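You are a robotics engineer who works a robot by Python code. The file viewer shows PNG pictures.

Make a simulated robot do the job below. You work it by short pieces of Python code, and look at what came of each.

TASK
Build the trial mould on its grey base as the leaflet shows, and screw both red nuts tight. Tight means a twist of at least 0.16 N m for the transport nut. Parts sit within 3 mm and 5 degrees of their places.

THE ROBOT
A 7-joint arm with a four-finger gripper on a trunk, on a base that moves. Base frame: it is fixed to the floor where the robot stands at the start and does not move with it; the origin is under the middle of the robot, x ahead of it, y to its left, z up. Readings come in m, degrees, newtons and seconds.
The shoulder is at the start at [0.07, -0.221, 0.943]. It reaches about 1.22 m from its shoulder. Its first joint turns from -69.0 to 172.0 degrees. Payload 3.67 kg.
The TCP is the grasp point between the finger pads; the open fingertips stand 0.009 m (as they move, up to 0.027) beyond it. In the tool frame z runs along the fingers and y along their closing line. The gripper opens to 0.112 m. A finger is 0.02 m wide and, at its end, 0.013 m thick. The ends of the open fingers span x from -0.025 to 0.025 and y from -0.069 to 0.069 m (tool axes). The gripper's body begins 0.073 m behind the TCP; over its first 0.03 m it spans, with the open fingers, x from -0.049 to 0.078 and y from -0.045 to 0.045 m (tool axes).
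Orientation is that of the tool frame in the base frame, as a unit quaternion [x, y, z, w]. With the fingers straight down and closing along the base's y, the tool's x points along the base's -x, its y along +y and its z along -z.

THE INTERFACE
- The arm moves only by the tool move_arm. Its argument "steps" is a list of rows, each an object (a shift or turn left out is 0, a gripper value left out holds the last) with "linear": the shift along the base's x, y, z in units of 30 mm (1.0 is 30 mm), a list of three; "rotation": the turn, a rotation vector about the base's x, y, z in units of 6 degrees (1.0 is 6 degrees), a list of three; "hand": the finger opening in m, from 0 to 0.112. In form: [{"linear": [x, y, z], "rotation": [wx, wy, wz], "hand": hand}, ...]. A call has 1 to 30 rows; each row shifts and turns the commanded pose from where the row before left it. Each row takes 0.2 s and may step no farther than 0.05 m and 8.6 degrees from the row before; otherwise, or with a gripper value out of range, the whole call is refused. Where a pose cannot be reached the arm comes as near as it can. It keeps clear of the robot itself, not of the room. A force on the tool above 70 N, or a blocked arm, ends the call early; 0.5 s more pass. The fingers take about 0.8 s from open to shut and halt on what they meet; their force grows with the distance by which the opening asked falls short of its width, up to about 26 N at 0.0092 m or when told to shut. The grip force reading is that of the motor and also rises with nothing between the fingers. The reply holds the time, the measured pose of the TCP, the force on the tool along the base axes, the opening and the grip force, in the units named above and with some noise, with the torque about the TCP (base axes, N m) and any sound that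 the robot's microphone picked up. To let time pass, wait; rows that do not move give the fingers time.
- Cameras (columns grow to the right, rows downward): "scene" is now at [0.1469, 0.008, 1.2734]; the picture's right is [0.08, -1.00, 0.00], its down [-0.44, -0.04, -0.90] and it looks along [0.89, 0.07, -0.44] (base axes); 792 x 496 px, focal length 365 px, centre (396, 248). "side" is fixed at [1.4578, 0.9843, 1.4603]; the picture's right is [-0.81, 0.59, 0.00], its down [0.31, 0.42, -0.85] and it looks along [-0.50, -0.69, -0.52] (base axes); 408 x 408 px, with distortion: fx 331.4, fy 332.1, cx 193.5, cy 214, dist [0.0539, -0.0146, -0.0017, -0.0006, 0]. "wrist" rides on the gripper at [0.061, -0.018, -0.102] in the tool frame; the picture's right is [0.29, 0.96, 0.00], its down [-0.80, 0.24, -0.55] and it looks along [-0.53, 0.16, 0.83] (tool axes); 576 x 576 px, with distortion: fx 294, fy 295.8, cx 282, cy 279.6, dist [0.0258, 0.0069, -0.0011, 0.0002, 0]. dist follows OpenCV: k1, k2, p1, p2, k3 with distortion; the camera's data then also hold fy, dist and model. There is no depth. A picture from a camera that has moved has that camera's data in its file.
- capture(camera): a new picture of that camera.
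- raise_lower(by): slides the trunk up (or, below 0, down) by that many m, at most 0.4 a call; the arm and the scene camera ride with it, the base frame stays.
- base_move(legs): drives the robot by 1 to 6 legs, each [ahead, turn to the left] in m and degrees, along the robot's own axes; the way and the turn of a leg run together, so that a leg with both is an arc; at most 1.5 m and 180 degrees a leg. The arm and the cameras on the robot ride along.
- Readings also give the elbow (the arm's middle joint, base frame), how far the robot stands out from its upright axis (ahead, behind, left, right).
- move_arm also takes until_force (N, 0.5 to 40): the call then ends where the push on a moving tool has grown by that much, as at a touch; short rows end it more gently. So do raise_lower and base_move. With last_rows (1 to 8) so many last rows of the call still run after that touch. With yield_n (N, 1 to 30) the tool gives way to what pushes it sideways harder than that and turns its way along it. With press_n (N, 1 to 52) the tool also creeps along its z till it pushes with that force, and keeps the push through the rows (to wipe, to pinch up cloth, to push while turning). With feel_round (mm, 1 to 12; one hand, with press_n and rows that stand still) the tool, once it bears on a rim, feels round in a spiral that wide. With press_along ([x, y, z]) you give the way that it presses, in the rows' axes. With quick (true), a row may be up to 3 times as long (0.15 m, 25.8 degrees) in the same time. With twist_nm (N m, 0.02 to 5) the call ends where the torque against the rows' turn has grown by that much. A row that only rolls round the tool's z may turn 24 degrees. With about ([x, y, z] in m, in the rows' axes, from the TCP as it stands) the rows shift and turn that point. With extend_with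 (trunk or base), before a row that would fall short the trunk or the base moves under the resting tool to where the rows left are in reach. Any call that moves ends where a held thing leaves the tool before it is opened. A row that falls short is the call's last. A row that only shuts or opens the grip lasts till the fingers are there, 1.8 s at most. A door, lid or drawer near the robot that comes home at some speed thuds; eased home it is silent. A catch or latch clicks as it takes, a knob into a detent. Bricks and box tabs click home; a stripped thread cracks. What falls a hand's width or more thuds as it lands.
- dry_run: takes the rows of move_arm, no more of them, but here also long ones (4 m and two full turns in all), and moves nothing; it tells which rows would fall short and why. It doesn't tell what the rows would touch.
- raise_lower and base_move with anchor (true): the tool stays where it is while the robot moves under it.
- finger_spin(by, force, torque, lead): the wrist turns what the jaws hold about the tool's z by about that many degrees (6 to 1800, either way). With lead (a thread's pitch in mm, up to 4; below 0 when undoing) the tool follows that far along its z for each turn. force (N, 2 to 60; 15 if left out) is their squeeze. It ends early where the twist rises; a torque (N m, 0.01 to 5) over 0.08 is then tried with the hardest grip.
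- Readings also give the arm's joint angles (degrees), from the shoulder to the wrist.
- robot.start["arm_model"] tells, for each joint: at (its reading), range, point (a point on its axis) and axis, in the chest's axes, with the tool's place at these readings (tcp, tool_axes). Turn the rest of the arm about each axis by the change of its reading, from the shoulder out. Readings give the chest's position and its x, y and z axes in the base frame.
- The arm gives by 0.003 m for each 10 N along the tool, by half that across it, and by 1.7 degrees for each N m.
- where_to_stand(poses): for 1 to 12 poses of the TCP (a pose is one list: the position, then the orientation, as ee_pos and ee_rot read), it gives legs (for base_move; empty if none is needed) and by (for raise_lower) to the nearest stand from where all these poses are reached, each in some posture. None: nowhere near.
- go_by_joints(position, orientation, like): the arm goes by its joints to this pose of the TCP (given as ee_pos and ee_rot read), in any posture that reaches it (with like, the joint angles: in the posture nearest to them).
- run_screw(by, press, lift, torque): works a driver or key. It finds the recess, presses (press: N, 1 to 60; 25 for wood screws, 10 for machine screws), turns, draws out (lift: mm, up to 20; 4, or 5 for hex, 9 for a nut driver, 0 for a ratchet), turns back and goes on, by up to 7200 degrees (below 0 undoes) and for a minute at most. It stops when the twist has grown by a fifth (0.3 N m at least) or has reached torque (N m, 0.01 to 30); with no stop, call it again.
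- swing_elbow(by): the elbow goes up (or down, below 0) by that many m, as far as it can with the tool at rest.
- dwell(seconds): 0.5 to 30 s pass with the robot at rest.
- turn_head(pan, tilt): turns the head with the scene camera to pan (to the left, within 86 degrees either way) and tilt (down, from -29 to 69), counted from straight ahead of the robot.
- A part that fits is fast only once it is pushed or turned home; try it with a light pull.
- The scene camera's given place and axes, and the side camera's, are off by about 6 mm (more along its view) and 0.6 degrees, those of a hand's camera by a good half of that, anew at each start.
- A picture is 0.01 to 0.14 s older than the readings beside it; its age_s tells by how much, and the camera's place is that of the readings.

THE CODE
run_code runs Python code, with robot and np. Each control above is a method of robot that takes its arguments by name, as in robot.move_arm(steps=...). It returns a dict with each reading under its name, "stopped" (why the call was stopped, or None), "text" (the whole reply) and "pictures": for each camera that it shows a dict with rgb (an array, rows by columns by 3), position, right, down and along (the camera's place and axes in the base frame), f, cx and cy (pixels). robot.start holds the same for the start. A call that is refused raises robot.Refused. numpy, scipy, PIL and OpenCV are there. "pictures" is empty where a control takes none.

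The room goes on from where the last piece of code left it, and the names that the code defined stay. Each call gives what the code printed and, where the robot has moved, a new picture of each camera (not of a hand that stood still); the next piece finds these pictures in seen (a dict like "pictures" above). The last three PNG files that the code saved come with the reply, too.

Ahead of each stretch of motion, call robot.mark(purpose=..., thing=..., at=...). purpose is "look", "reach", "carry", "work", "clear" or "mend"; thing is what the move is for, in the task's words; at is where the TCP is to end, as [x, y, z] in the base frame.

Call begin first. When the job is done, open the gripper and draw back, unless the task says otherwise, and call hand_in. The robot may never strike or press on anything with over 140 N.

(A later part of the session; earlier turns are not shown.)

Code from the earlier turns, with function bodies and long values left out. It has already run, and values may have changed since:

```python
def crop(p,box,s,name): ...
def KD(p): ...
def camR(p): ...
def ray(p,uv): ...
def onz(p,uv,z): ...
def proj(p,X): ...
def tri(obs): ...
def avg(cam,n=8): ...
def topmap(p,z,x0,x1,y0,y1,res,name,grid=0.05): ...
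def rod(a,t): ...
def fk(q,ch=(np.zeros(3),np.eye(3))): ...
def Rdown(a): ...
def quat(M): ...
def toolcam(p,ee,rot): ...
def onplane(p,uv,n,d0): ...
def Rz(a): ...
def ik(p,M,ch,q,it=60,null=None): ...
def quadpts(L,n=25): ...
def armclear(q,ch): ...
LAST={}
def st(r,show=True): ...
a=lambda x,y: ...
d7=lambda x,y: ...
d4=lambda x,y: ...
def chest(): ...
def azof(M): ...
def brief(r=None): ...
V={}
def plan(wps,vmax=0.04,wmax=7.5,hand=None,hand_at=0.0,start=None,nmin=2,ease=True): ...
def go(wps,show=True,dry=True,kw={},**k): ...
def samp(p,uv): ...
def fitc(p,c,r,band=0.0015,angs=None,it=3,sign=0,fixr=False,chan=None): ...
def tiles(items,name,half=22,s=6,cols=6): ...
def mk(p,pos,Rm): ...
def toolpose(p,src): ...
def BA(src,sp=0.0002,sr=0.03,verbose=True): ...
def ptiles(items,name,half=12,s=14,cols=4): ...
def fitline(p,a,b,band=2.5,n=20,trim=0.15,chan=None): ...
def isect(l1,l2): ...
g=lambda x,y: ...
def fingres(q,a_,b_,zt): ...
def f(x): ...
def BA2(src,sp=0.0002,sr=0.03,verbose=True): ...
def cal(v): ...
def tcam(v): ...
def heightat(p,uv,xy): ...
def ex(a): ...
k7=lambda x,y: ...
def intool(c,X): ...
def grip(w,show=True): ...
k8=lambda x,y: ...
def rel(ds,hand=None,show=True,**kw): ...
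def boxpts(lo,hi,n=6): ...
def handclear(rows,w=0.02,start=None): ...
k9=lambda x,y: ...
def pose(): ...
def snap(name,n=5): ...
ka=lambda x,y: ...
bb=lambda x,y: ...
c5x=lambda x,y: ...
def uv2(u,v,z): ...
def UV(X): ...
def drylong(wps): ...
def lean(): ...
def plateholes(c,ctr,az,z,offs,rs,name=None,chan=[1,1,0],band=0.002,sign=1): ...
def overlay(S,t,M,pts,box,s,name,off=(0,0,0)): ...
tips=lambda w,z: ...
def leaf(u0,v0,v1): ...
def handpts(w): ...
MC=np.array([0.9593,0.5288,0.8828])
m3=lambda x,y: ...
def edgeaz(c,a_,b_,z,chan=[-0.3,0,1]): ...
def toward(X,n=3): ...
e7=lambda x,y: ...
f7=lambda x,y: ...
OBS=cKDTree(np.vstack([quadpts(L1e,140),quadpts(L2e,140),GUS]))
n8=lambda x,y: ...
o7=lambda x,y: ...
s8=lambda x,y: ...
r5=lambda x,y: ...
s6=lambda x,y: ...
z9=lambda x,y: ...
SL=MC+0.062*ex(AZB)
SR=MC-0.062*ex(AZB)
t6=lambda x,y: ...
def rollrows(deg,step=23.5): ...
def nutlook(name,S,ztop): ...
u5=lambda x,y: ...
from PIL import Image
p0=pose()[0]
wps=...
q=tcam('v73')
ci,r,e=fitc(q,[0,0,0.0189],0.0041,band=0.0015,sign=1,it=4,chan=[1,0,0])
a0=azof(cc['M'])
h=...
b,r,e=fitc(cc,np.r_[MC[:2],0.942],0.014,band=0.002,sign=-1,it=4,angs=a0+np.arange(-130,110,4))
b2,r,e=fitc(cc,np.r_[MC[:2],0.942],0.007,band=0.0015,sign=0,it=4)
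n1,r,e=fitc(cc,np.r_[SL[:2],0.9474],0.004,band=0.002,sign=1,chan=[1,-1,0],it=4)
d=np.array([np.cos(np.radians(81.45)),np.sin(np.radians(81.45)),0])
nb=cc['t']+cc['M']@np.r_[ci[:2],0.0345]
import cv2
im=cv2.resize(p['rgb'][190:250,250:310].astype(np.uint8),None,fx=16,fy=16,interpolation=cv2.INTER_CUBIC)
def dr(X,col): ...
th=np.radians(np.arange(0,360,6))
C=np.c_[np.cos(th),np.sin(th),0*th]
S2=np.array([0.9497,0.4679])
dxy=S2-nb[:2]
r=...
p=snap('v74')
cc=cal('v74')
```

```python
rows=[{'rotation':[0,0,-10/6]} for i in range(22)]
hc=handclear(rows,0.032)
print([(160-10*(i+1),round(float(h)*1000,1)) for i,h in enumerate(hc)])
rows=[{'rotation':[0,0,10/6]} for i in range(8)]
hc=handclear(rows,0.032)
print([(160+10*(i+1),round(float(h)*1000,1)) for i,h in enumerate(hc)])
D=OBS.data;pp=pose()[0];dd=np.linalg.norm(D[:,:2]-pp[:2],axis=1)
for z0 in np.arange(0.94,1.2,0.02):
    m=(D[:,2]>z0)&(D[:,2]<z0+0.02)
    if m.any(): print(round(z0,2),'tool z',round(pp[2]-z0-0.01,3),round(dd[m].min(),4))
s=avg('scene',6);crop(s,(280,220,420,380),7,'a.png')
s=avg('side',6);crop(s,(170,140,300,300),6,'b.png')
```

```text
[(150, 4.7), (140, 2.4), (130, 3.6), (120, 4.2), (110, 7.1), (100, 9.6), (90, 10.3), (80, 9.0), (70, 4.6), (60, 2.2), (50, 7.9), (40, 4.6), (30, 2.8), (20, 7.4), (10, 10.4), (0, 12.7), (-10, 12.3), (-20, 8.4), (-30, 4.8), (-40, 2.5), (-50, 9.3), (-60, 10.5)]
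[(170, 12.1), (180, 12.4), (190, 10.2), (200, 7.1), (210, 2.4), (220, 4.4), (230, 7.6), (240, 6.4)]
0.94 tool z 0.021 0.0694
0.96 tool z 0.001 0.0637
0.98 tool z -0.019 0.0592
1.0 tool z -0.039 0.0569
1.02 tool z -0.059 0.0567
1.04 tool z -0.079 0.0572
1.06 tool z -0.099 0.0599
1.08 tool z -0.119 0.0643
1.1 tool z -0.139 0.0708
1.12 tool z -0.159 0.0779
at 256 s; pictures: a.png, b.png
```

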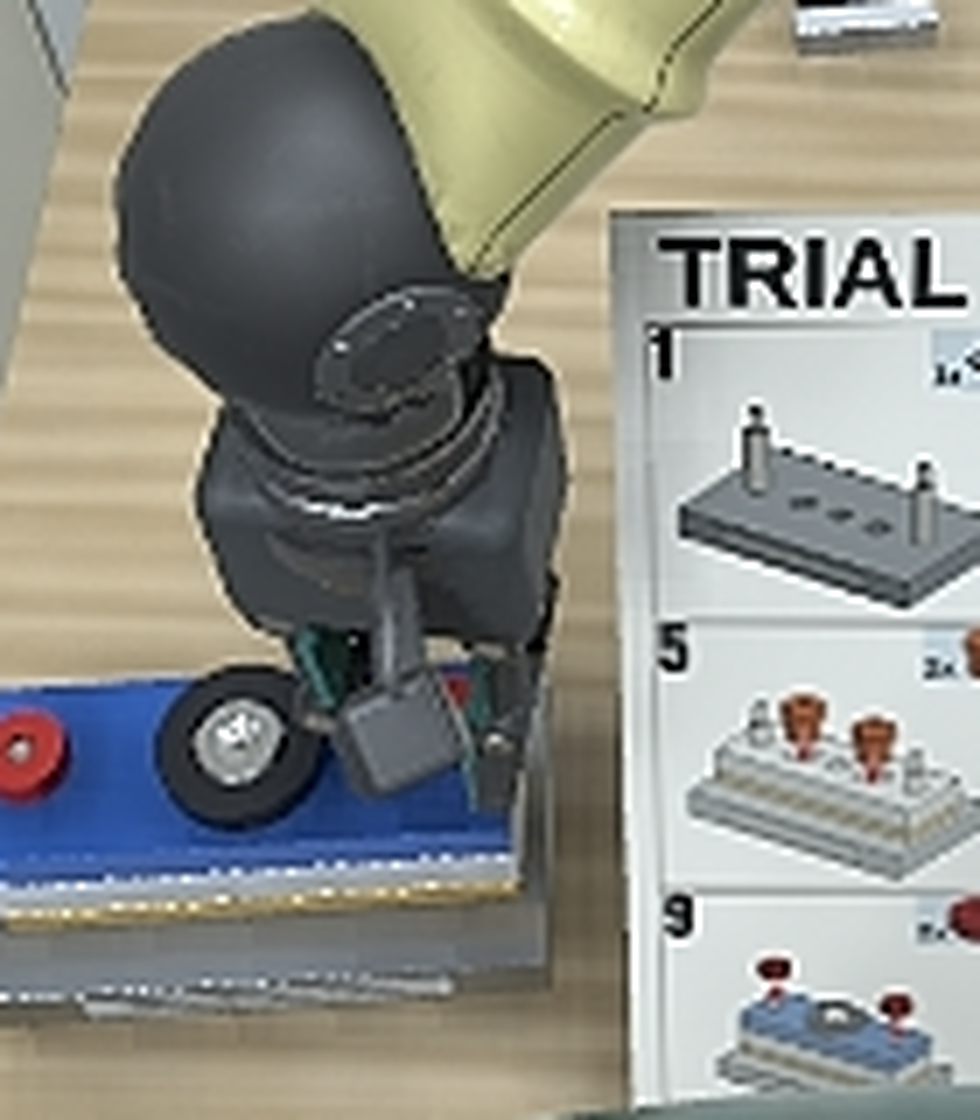

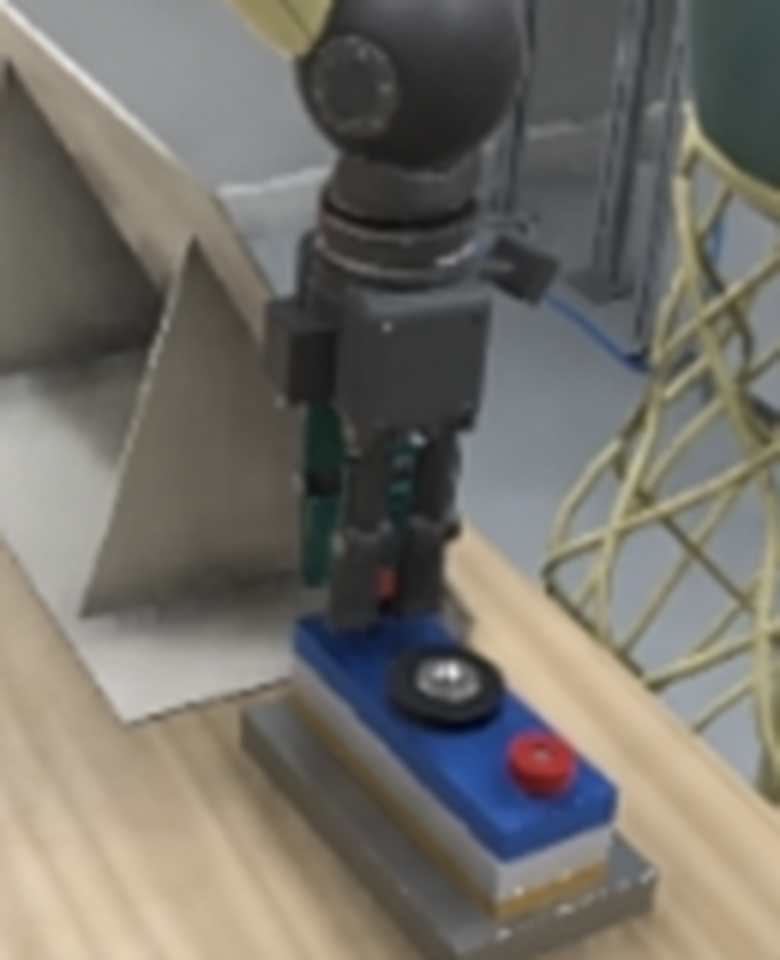

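```python
LEAF0=avg('scene',6)
robot.mark(purpose="work",thing="second red nut",at=[0.9496,0.4681,0.9675])
rows=[{'rotation':[0,0,-8.4/6]} for i in range(22)]
r=st(robot.move_arm(steps=rows,press_n=4,twist_nm=0.15),False);brief()
TOT=160.1-azof(pose()[1]);print(TOT)
p=snap('v75');cc=cal('v75');crop(p,(150,80,420,330),4,'a.png')
```

```text
t 261.1 p [0.9501 0.4679 0.9708] az -24.70 z [ 0.0045  0.0013 -1.    ] F [2.2, 0.3, 4.2] T [-0.03, 0.0, 0.04] open 0.023 gf 25.8 
   q [101.3, 23.3, 58.1, 130.1, 79.7, 62.5, 130.7] clr 0.100 chestz 1.3425 stopped: None {"joints allow a turn about the tool's z of": [40.0, -300.0]}
184.79511893160281
at 261 s; pictures: scene, wrist, side, a.png
```

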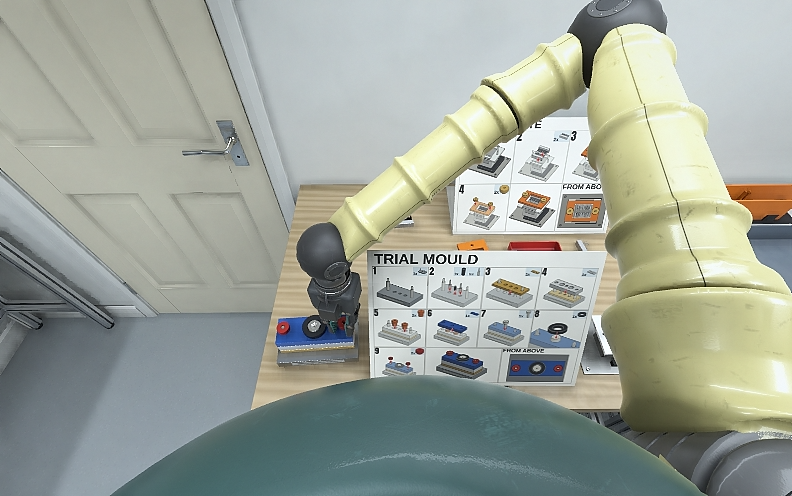

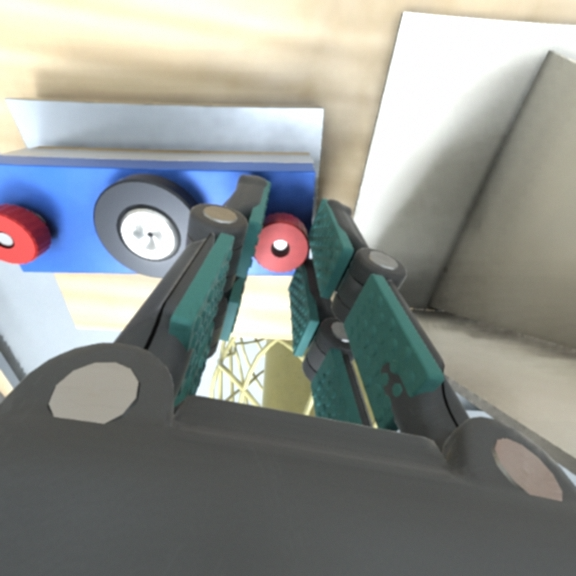

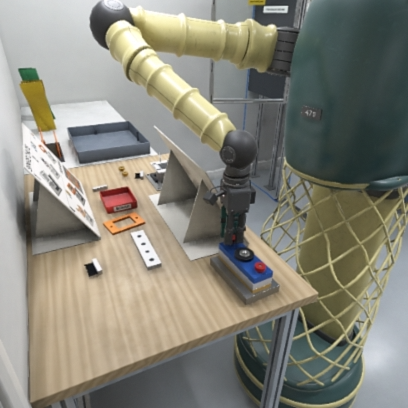

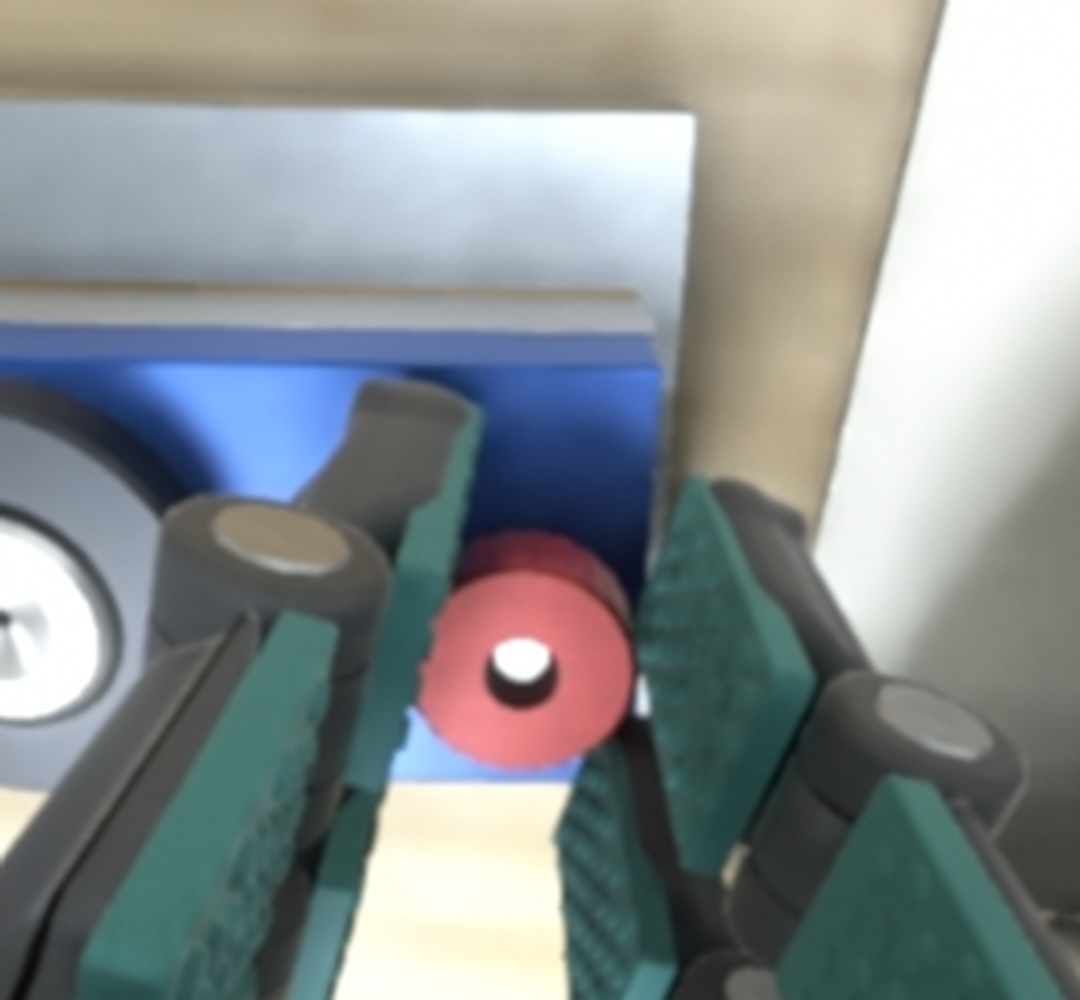

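```python
def leafshift():
    s=avg('scene',6)
    g=lambda p,b:p['rgb'][b[1]:b[3],b[0]:b[2]].astype(np.float32).mean(2)
    out=[]
    for b in [(372,252,590,372),(20,20,270,330)]:
        A=g(LEAF0,b);B=g(s,b);w=cv2.createHanningWindow(A.shape[::-1],cv2.CV_32F)
        out.append(np.round(cv2.phaseCorrelate(A.copy(),B.copy(),w)[0],2))
    print('leaflet shift px',out[0],'room',out[1])
leafshift()
grip(0.031)
cc,cn=nutlook('v76',S2,0.951)
ch,r,e=fitc(cc,np.r_[S2,0.951],0.0041,band=0.0012,sign=1,chan=[1,-0.5,-0.5],it=4,fixr=True);print(ch,e,intool(cc,ch))
```

```text
leaflet shift px [ 0.44 -0.01] room [ 0.01 -0.01]
t 262.1 p [0.9504 0.4674 0.9707] az -24.64 z [ 0.0025 -0.0008 -1.    ] F [-0.4, -0.2, 0.0] T [-0.03, -0.01, 0.01] open 0.0311 gf 0.1 
   q [101.3, 23.3, 58.1, 130.0, 79.9, 62.6, 130.4] clr 0.099 chestz 1.3425 stopped: None {'mean force': [0.11, 0.27, 0.16], "joints allow a turn about the tool's z of": [40.0, -300.0]}
nut [0.9506 0.4678 0.951 ] e 0.06 tool [-0.     -0.0004  0.0197] top on axis [0.9497 0.4679 0.9492]
[0.9503 0.4677 0.951 ] 0.0671693551222703 [-0.0003 -0.0002  0.0197]
at 262 s; pictures: scene, wrist, side, a.png
```

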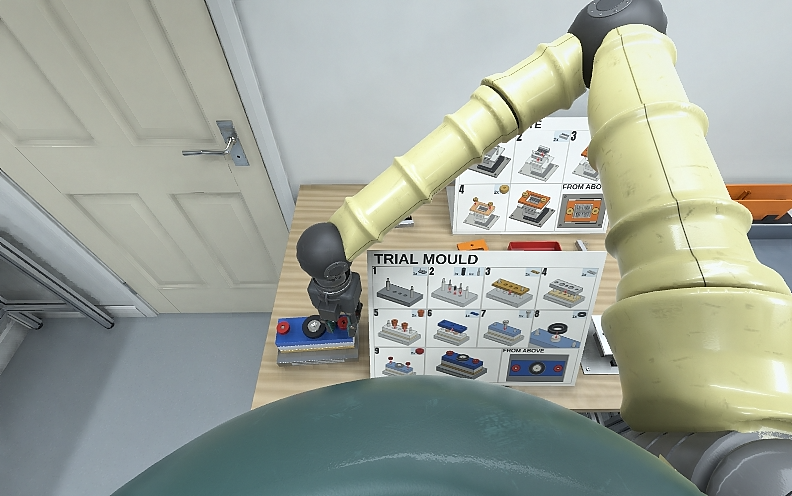

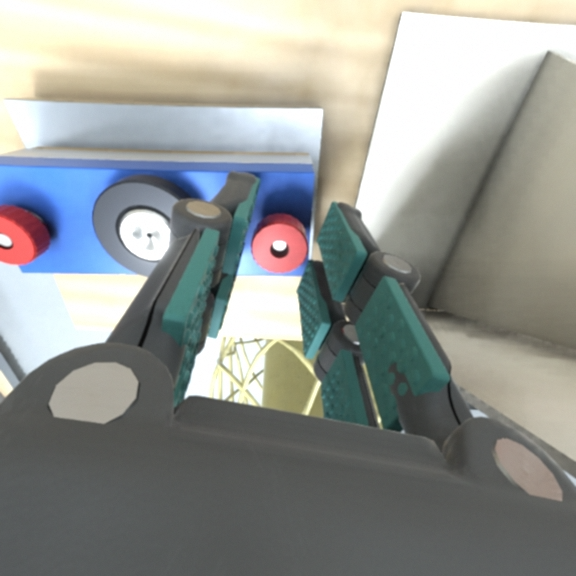

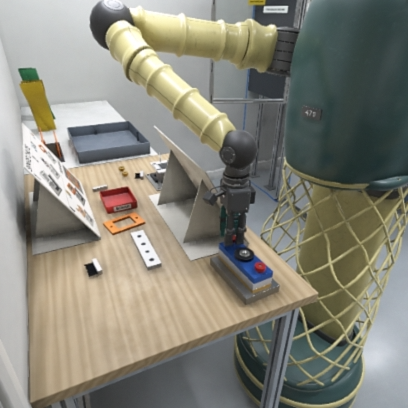

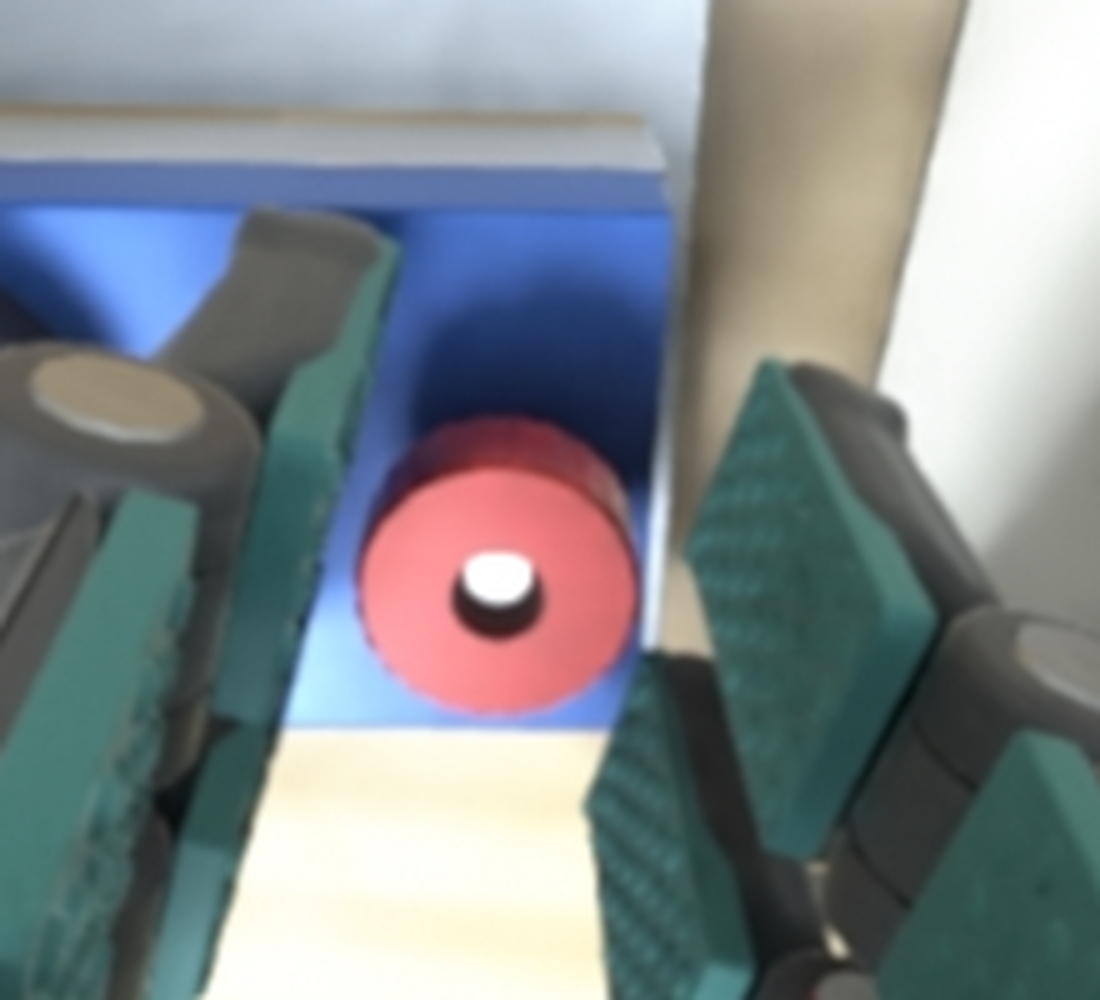

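```python
def eccshift(A,B):
    W=np.eye(2,3,dtype=np.float32)
    cc_,W=cv2.findTransformECC(A,B,W,cv2.MOTION_TRANSLATION,(3,100,1e-6),None,3)
    return np.round(W[:,2],2)
def leafshift():
    s=avg('scene',6)
    g=lambda p,b:p['rgb'][b[1]:b[3],b[0]:b[2]].astype(np.float32).mean(2)
    for n,b in [('leaf top left',(372,252,450,305)),('leaf low left',(372,335,450,372)),('leaf right',(520,256,590,372)),('mould left',(268,312,305,370)),('door handle',(175,115,255,175)),('table edge',(245,360,300,412)),('tray',(580,345,600,380))]:
        try: print(n,eccshift(g(LEAF0,b),g(s,b)))
        except Exception as e: print(n,'fail')
    print(LAST['chest position'],LAST['chest axes'])
leafshift()
```

```text
leaf top left [-0.13 -0.05]
leaf low left [-0.06 -0.04]
leaf right [-0.14 -0.09]
mould left [-0.05 -0.02]
door handle [-0.1   0.06]
table edge [-0.13  0.13]
tray [-0.12 -0.02]
[0.4791, 0.4554, 1.3425] [[1.0, -0.0098, -0.0002], [0.0098, 1.0, 0.0003], [0.0002, -0.0003, 1.0]]
at 262 s; pictures: none, as the robot has not moved
```

```python
AX=np.array([0.9499,0.4680])
def back(zgoal,azgoal=160,w=0.019):
    p,M=pose();d=azgoal-azof(M);rows=rollrows(d,19)
    sh=np.r_[AX-p[:2],zgoal-p[2]];sh[:2]*=0.6
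    for r in rows: r['linear']=[float(v) for v in sh/len(rows)/0.03]
    rows.append({'hand':float(w)})
    r=st(robot.move_arm(steps=rows),False);brief();return r
def stroke(deg=185,step=19,tw=0.10):
    global TOT
    a=azof(pose()[1]);rows=rollrows(-deg,step)
    for r in rows: r['linear']=[0,0,-0.00125*deg/360/len(rows)/0.03]
    r=st(robot.move_arm(steps=rows,twist_nm=tw),False);brief()
    TOT+=a-azof(pose()[1]);print('   total',TOT);return r
r=back(0.9707)
if not r['stopped']: stroke()
leafshift()
p=snap('v77');crop(p,(180,130,400,330),5,'a.png')
```

```text
Traceback (most recent call last):
  File "code101", line 15, in <module>
    r=back(0.9707)
  File "code101", line 4, in back
    p,M=pose();d=azgoal-azof(M);rows=rollrows(d,19)
        ~~~~^^
  File "code29", line 3, in pose
    t,Rm,_,_=fk(LAST['joint angles'],chest())
             ~~^^^^^^^^^^^^^^^^^^^^^^^^^^^^^^
  File "code4", line 10, in fk
    pts.append(Rm@PT[i]+t);axs.append(Rm@AX[i])
                                      ~~^~~~~~
ValueError: matmul: Input operand 1 does not have enough dimensions (has 0, gufunc core with signature (n?,k),(k,m?)->(n?,m?) requires 1)
at 262 s; pictures: none, as the robot has not moved
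```

```python
am=robot.start['arm_model']
AX=np.array(am['axis']);AX=AX/np.linalg.norm(AX,axis=1)[:,None]
pp=pose()[0];print(pp)
assert np.linalg.norm(pp-[0.9504,0.4674,0.9707])<0.0003
NUTAX=np.array([0.9499,0.4680])
def rollback(zgoal,azgoal=160,w=0.019):
    p,M=pose();d=azgoal-azof(M);rows=rollrows(d,19)
    sh=np.r_[NUTAX-p[:2],zgoal-p[2]];sh[:2]*=0.6
    for r in rows: r['linear']=[float(v) for v in sh/len(rows)/0.03]
    if w is not None: rows.append({'hand':float(w)})
    r=st(robot.move_arm(steps=rows),False);brief();return r
r=rollback(0.9707)
if not r['stopped']: stroke()
leafshift()
p=snap('v77');crop(p,(180,130,400,330),5,'a.png')
```

```text
[0.9504 0.4674 0.9707]
t 265.1 p [0.9489 0.4681 0.9683] az 159.98 z [-0.0041  0.0048 -1.    ] F [-0.5, 0.3, -0.2] T [0.07, 0.01, 0.0] open 0.0237 gf 10.9 
   q [111.0, 16.3, 48.0, 130.0, 83.5, 49.7, -52.2] clr 0.102 chestz 1.3424 stopped: None {"joints allow a turn about the tool's z of": [230.0, -120.0]}
t 267.6 p [0.949  0.4675 0.9689] az -25.58 z [ 0.0053 -0.0043 -1.    ] F [2.3, -0.6, 1.2] T [0.02, -0.06, -0.01] open 0.0237 gf 10.1 
   q [101.1, 23.1, 58.1, 130.1, 79.5, 62.8, 131.7] clr 0.099 chestz 1.3425 stopped: None {"joints allow a turn about the tool's z of": [40.0, -300.0]}
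   total 370.3503098914565
leaf top left [-0.08 -0.34]
leaf low left [-0.02 -0.21]
leaf right [ 0.16 -0.27]
mould left [-0.11 -0.19]
door handle [-0.15 -0.37]
table edge [-0.13  0.11]
tray [0.21 0.08]
[0.4785, 0.4542, 1.3425] [[1.0, -0.0097, -0.0002], [0.0097, 1.0, 0.0002], [0.0002, -0.0002, 1.0]]
at 268 s; pictures: scene, wrist, side, a.png
```

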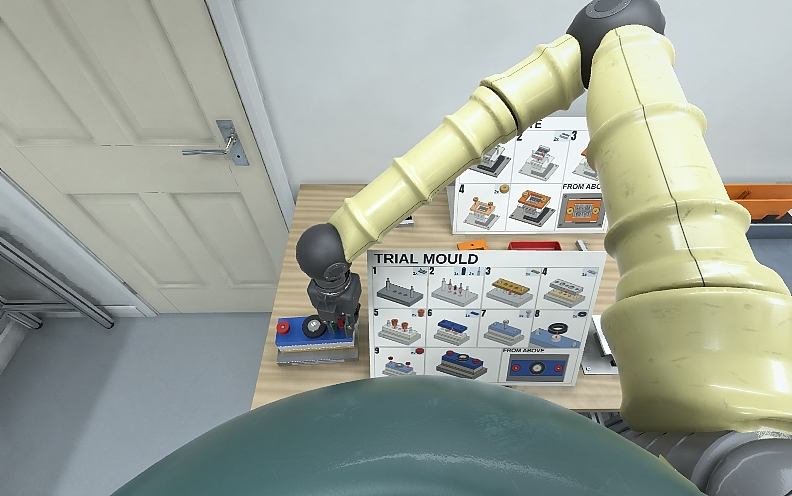

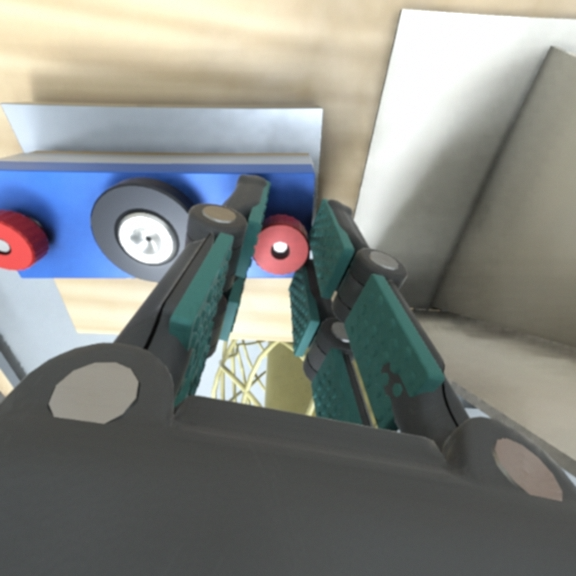

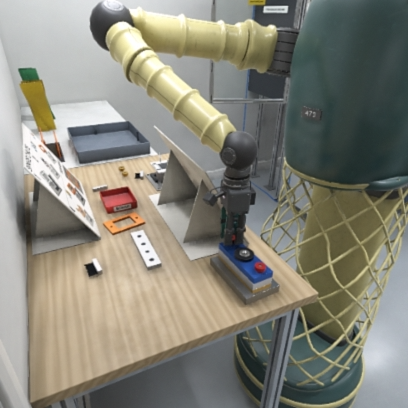

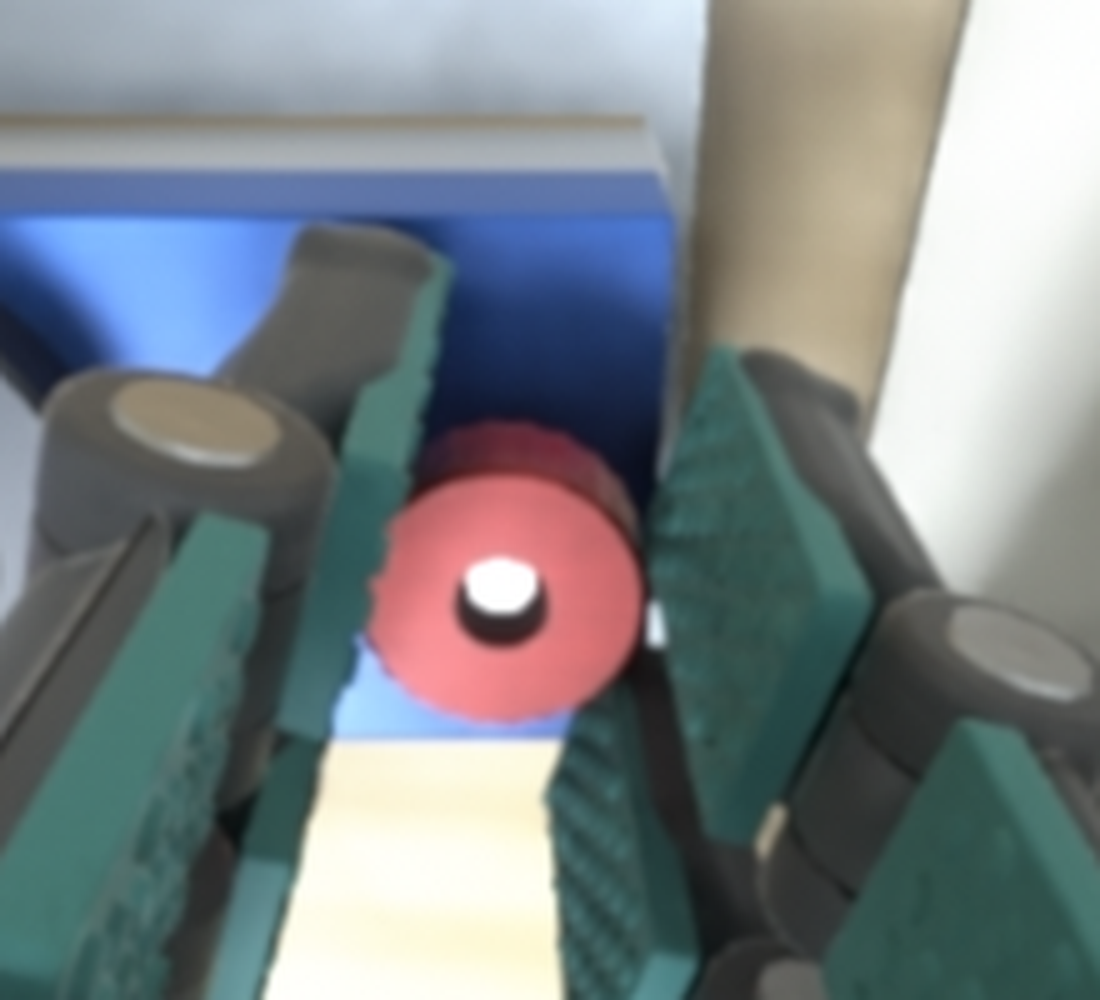

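```python
def regrip(dz,dxy=(0,0),azgoal=160,w=0.019):
    rows=rollrows(azgoal-azof(pose()[1]),19)
    for r in rows: r['linear']=[float(v) for v in np.r_[dxy,dz]/len(rows)/0.03]
    rows=[{'hand':0.031}]+rows
    if w is not None: rows.append({'hand':float(w)})
    r=st(robot.move_arm(steps=rows),False);brief();return r
ims=[V['v75'],V['v77']]
for k,(dz,dxy) in enumerate([(0.0012,(0.0004,0)),(0.0004,(0,0)),(0.0004,(0,0))]):
    r=regrip(dz,dxy)
    if r['stopped']: break
    r=stroke()
    ims.append(snap('v78_%d'%k,1))
    if r['stopped']: break
leafshift()
Image.fromarray(np.hstack([cv2.resize(p['rgb'][205:285,245:320].astype(np.uint8),None,fx=4,fy=4,interpolation=cv2.INTER_CUBIC) for p in ims])).save('a.png')
```

```text
t 270.9 p [0.9497 0.4677 0.9694] az 160.53 z [-0.0003 -0.0005 -1.    ] F [0.1, -0.2, 0.3] T [0.02, -0.01, -0.06] open 0.0237 gf 11.1 
   q [110.8, 16.3, 48.2, 129.9, 83.3, 50.3, -52.6] clr 0.104 chestz 1.3443 stopped: None {"joints allow a turn about the tool's z of": [230.0, -120.0]}
t 273.5 p [0.9497 0.4676 0.9689] az -24.69 z [ 0.0029 -0.0008 -1.    ] F [2.7, -0.2, 0.3] T [0.02, -0.05, 0.05] open 0.0237 gf 10.5 
   q [101.4, 23.0, 57.6, 130.0, 79.7, 62.1, 130.7] clr 0.099 chestz 1.3439 stopped: None {"joints allow a turn about the tool's z of": [40.0, -300.0]}
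   total 555.5734114334332
t 276.8 p [0.95   0.4673 0.9677] az 160.17 z [-0.0017  0.0049 -1.    ] F [3.1, -0.3, 0.8] T [-0.01, -0.06, 0.02] open 0.0237 gf 9.8 
   q [111.1, 16.2, 47.8, 130.0, 83.3, 49.6, -52.2] clr 0.101 chestz 1.3423 stopped: None {"joints allow a turn about the tool's z of": [230.0, -120.0]}
t 279.3 p [0.9505 0.4678 0.9672] az -24.80 z [ 0.0006 -0.0001 -1.    ] F [3.3, 1.2, 0.3] T [-0.06, -0.06, 0.02] open 0.0231 gf 9.7 
   q [101.1, 23.1, 57.8, 129.9, 79.6, 62.3, 130.7] clr 0.096 chestz 1.3425 stopped: None {"joints allow a turn about the tool's z of": [40.0, -300.0]}
   total 740.5409146954107
t 282.6 p [0.9502 0.4669 0.9683] az 159.90 z [-0.0017  0.0053 -1.    ] F [-0.3, 1.0, 0.1] T [0.01, -0.05, 0.0] open 0.0231 gf 10.2 
   q [111.0, 16.3, 47.8, 129.9, 83.2, 49.5, -52.0] clr 0.101 chestz 1.3437 stopped: None {"joints allow a turn about the tool's z of": [230.0, -120.0]}
t 285.0 p [0.9502 0.4674 0.9674] az -25.36 z [-0.0017  0.0002 -1.    ] F [-0.1, 0.5, 3.1] T [-0.04, 0.08, 0.0] open 0.0231 gf 9.8 
   q [100.7, 23.2, 58.0, 129.7, 79.6, 62.5, 131.0] clr 0.096 chestz 1.3442 stopped: None {"joints allow a turn about the tool's z of": [40.0, -300.0]}
   total 925.8041098140319
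leaf top left [-0.27  0.31]
leaf low left [-0.16  0.22]
leaf right [-0.39  0.27]
mould left [-0.03  0.19]
door handle [0.09 0.34]
table edge [-0.11  0.19]
tray [-0.27  0.04]
[0.479, 0.4543, 1.3442] [[1.0, -0.0097, -0.0001], [0.0097, 1.0, 0.0005], [0.0001, -0.0005, 1.0]]
at 285 s; pictures: scene, wrist, side, a.png
```

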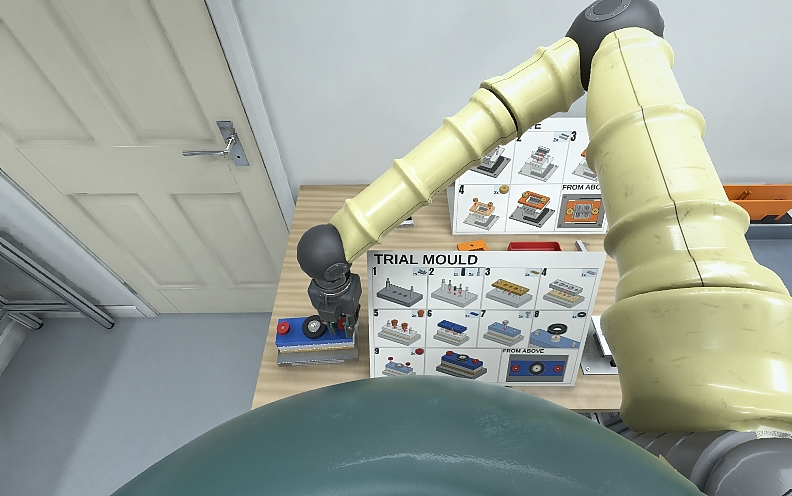

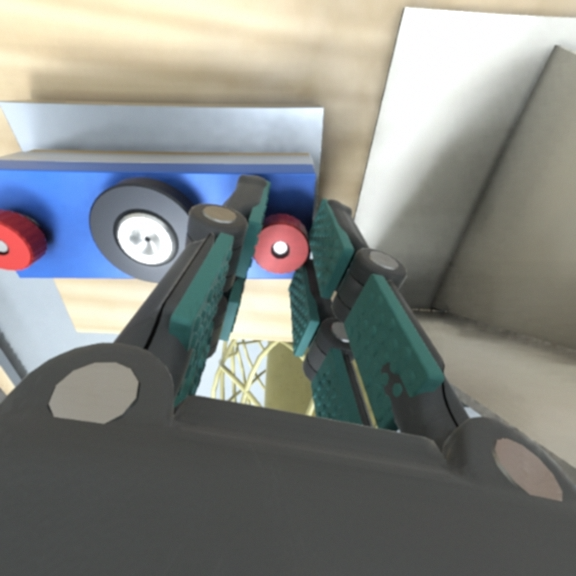

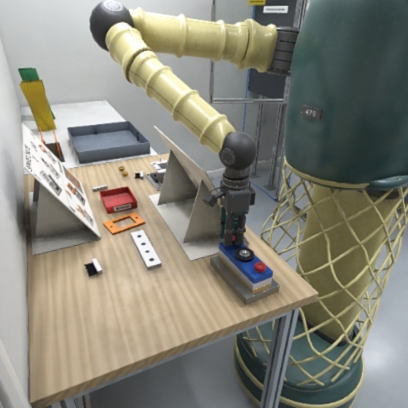

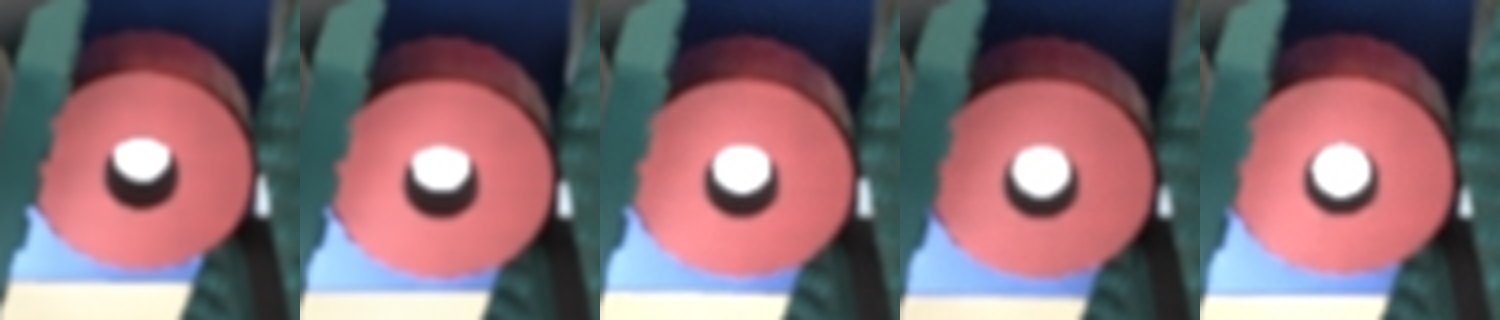

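```python
for k,(dz,step) in enumerate([(0.0008,19),(0.0006,15)]):
    r=regrip(dz)
    if r['stopped']: break
    r=stroke(step=step)
    ims.append(snap('v79_%d'%k,1))
    if r['stopped']: break
print(r['text'])
Image.fromarray(np.hstack([cv2.resize(p['rgb'][205:285,245:320].astype(np.uint8),None,fx=4,fy=4,interpolation=cv2.INTER_CUBIC) for p in ims[-5:]])).save('a.png')
```

```text
t 288.4 p [0.9499 0.4668 0.9664] az 160.26 z [-0.0012  0.0006 -1.    ] F [0.3, 2.4, 0.3] T [-0.04, 0.06, -0.02] open 0.0239 gf 11.3 
   q [111.0, 16.1, 47.8, 129.8, 83.4, 49.7, -52.4] clr 0.100 chestz 1.3422 stopped: None {"joints allow a turn about the tool's z of": [230.0, -120.0]}
t 290.9 p [0.9492 0.4681 0.9672] az -24.95 z [-0.0022 -0.0029 -1.    ] F [-0.7, 2.1, 0.6] T [0.01, 0.05, 0.04] open 0.0239 gf 11.3 
   q [100.8, 23.1, 57.8, 129.7, 79.6, 62.4, 130.7] clr 0.097 chestz 1.345 stopped: None {"joints allow a turn about the tool's z of": [40.0, -300.0]}
   total 1111.0215819747189
t 294.2 p [0.95   0.4668 0.9681] az 160.38 z [ 0.0006  0.0049 -1.    ] F [0.9, 0.0, -1.6] T [-0.09, 0.01, 0.01] open 0.0239 gf 10.6 
   q [110.9, 16.3, 47.9, 130.0, 82.9, 49.7, -52.2] clr 0.101 chestz 1.3435 stopped: None {"joints allow a turn about the tool's z of": [230.0, -120.0]}
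t 297.2 p [0.9506 0.4666 0.9675] az -24.98 z [ 0.0038 -0.0009 -1.    ] F [1.2, 0.2, 0.0] T [0.09, -0.09, 0.01] open 0.0239 gf 10.3 
   q [101.1, 23.1, 57.7, 129.9, 79.4, 62.3, 131.0] clr 0.096 chestz 1.3435 stopped: None {"joints allow a turn about the tool's z of": [40.0, -300.0]}
   total 1296.3819154693595
time_s: 297.2
ee_pos: [0.9495, 0.4664, 0.968]
ee_rot: [0.976, -0.216, 0.002, 0.0]
ft_force: [1.2, 0.2, 0.0]
wrist_torque: [0.09, -0.09, 0.01]
opening: 0.0239
gripper_force: 10.3
joint angles: [101.1, 23.1, 57.7, 129.9, 79.4, 62.3, 131.0]
elbow: [1.0304, 0.0503, 1.4186]
joints allow a turn about the tool's z of: [40.0, -300.0]
trunk travel left (down, up): [-0.792, 0.048]
robot x, y, heading: [0.4811, 0.4575, -0.5]
stands out: [0.629, 0.28, 0.3, 0.486]
chest position: [0.48, 0.4542, 1.3435]
chest axes: [[1.0, -0.0097, -0.0003], [0.0097, 1.0, 0.0004], [0.0003, -0.0004, 1.0]]
head pan, tilt: [-12.1, 51.9]
at 297 s; pictures: scene, wrist, side, a.png
```

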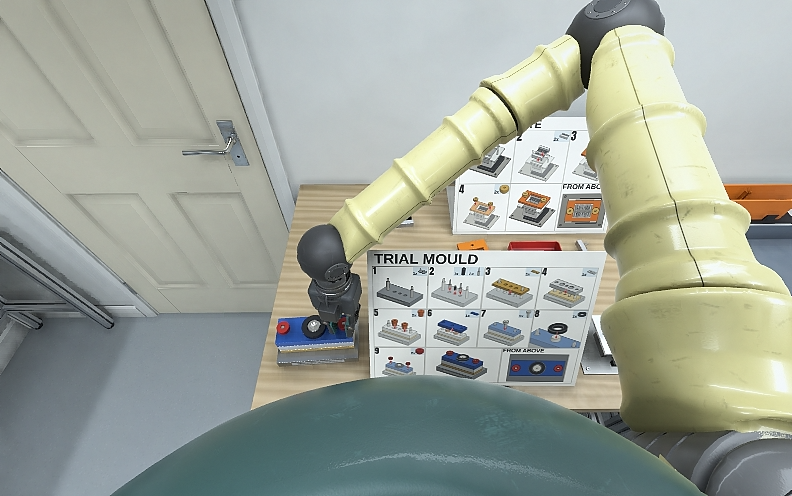

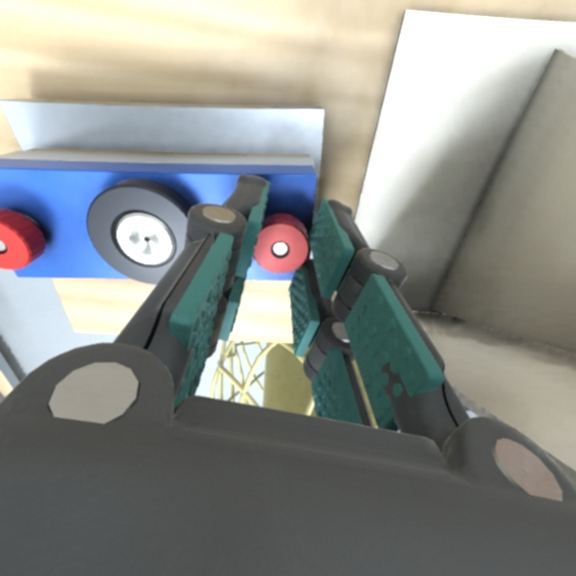

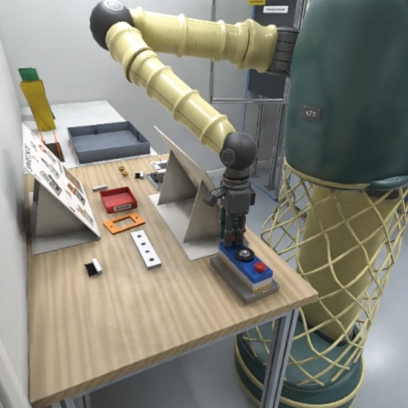

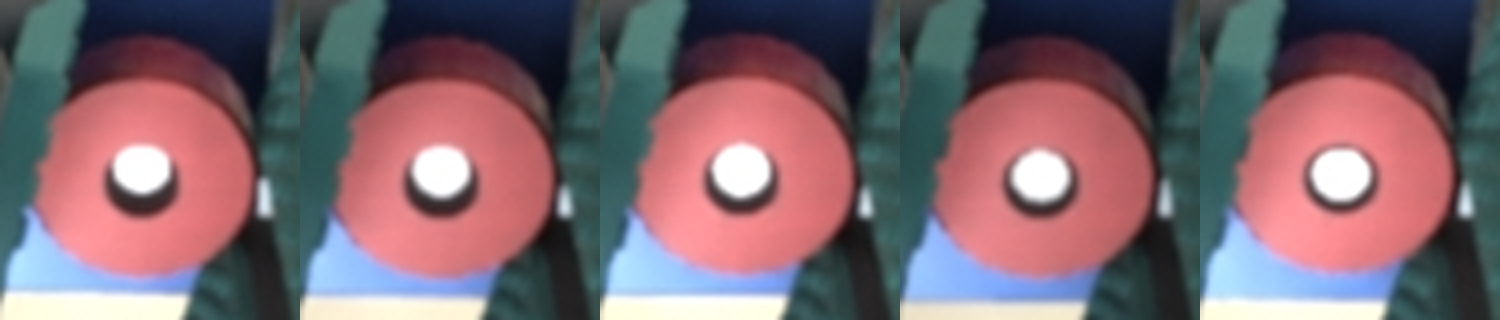

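```python
def torq(n=12):
    T=[]
    for i in range(n):
        r=robot.capture(camera='side')
        if 'wrist_torque' not in r: print(r.keys());return None
        T.append(r['wrist_torque'])
    T=np.array(T);print('torque',T.mean(0),'sd',T.std(0));return T.mean(0)
r=regrip(0.0010,w=0.0175)
T0=torq()
if not r['stopped']:
    r=stroke(deg=180,step=6.01,tw=0.12);print(r['text'])
    T1=torq()
```

```text
t 300.6 p [0.9496 0.4676 0.9686] az 160.34 z [-0.0019  0.0032 -1.    ] F [-0.7, -0.2, 0.7] T [0.01, 0.0, -0.02] open 0.0239 gf 15.4 
   q [110.9, 16.2, 47.9, 129.9, 83.2, 49.7, -52.4] clr 0.102 chestz 1.3445 stopped: None {"joints allow a turn about the tool's z of": [230.0, -120.0]}
dict_keys(['stopped', 'text', 'taken', 'pictures'])
t 307.0 p [0.9501 0.4675 0.9684] az -19.82 z [ 0.005  -0.0029 -1.    ] F [2.6, -0.4, 0.5] T [-0.01, 0.0, 0.04] open 0.0239 gf 14.8 
   q [101.8, 22.6, 57.0, 129.9, 79.6, 61.6, 126.1] clr 0.098 chestz 1.345 stopped: None {"joints allow a turn about the tool's z of": [50.0, -300.0]}
   total 1476.5414314469592
time_s: 307.0
ee_pos: [0.9492, 0.4683, 0.9679]
ee_rot: [0.985, -0.172, 0.003, 0.001]
ft_force: [2.6, -0.4, 0.5]
wrist_torque: [-0.01, 0.0, 0.04]
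opening: 0.0239
gripper_force: 14.8
joint angles: [101.8, 22.6, 57.0, 129.9, 79.6, 61.6, 126.1]
elbow: [1.0318, 0.0593, 1.4262]
joints allow a turn about the tool's z of: [50.0, -300.0]
trunk travel left (down, up): [-0.792, 0.048]
robot x, y, heading: [0.4811, 0.4575, -0.5]
stands out: [0.63, 0.28, 0.3, 0.482]
chest position: [0.4797, 0.4545, 1.345]
chest axes: [[1.0, -0.0098, -0.0005], [0.0098, 1.0, 0.0003], [0.0005, -0.0003, 1.0]]
head pan, tilt: [-12.1, 51.9]
dict_keys(['stopped', 'text', 'taken', 'pictures'])
at 307 s; pictures: scene, wrist, side
```

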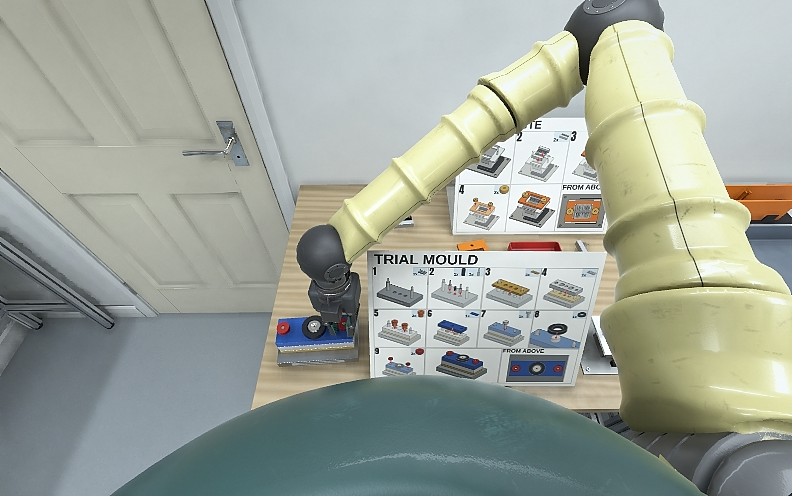

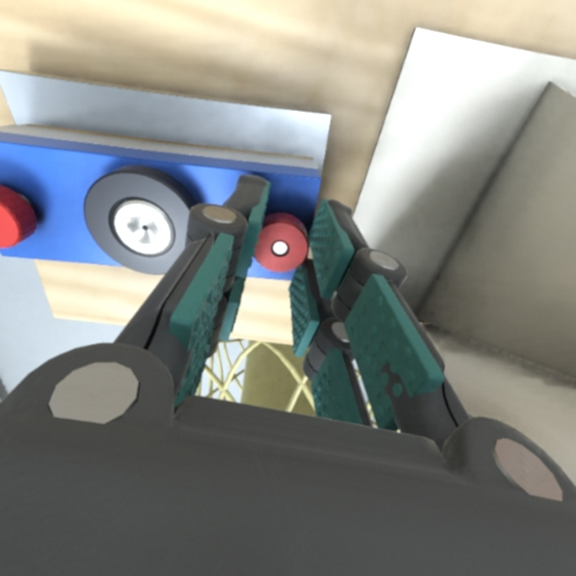

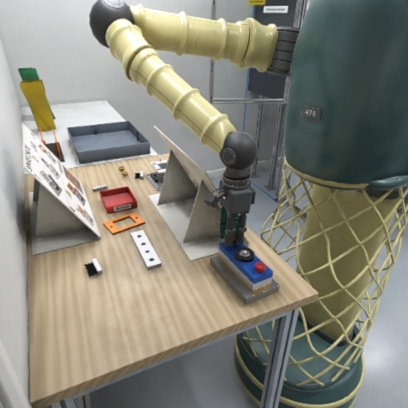

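```python
ims.append(snap('v80',8))
Image.fromarray(np.hstack([cv2.resize(p['rgb'][205:285,245:320].astype(np.uint8),None,fx=6,fy=6,interpolation=cv2.INTER_CUBIC) for p in ims[-3:]])).save('a.png')
def studrel(v):
    q=tcam(v)
    c,r,e=fitc(q,[0,0,0.019],0.0042,band=0.0012,sign=1,chan=[1,-0.5,-0.5],it=4,fixr=True)
    u=proj(q,c)[0];I=V[v]['rgb'].astype(float)
    y,x=np.mgrid[0:576,0:576];m=(np.hypot(x-u[0],y-u[1])<11)
    g=np.clip((I[...,1]-150)/100,0,1)*m
    s=np.array([(g*x).sum(),(g*y).sum()])/g.sum()
    print(v,'bore',u,'stud',s,'d',s-u,'area',g.sum())
for v in ['v75','v77','v78_0','v78_1','v78_2','v79_0','v79_1','v80']: studrel(v)
print([k for k in V.keys()][-25:])
Image.fromarray(np.hstack([cv2.resize(V[v]['rgb'][205:285,245:320].astype(np.uint8),None,fx=4,fy=4,interpolation=cv2.INTER_CUBIC) for v in ['v64','v65','v66','v67','v68'] if v in V])).save('b.png')
```

```text
v75 bore [279.7882 248.2279] stud [279.9243 244.0645] d [ 0.1361 -4.1635] area 105.3
v77 bore [279.831  250.4206] stud [279.7098 246.3262] d [-0.1212 -4.0945] area 117.19999999999999
v78_0 bore [279.9792 250.2251] stud [279.9365 246.5101] d [-0.0427 -3.715 ] area 127.08000000000001
v78_1 bore [279.9324 250.4961] stud [279.8122 247.1122] d [-0.1201 -3.3838] area 130.65
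v78_2 bore [279.8775 249.6703] stud [279.8482 246.9495] d [-0.0293 -2.7209] area 140.09
v79_0 bore [279.7112 250.4608] stud [279.7008 248.397 ] d [-0.0104 -2.0637] area 124.37
v79_1 bore [279.9801 249.222 ] stud [279.7597 248.1023] d [-0.2205 -1.1197] area 136.94
v80 bore [279.3769 247.6827] stud [279.5802 247.4336] d [ 0.2033 -0.2491] area 129.72
['v59', 'v60', 'v61', 'v62', 'v63', 'v64', 'v65', 'v66', 'v67', 'v68', 'v69', 'v70', 'v71', 'v72', 'v73', 'v74', 'v75', 'v76', 'v77', 'v78_0', 'v78_1', 'v78_2', 'v79_0', 'v79_1', 'v80']
at 307 s; pictures: a.png, b.png
```

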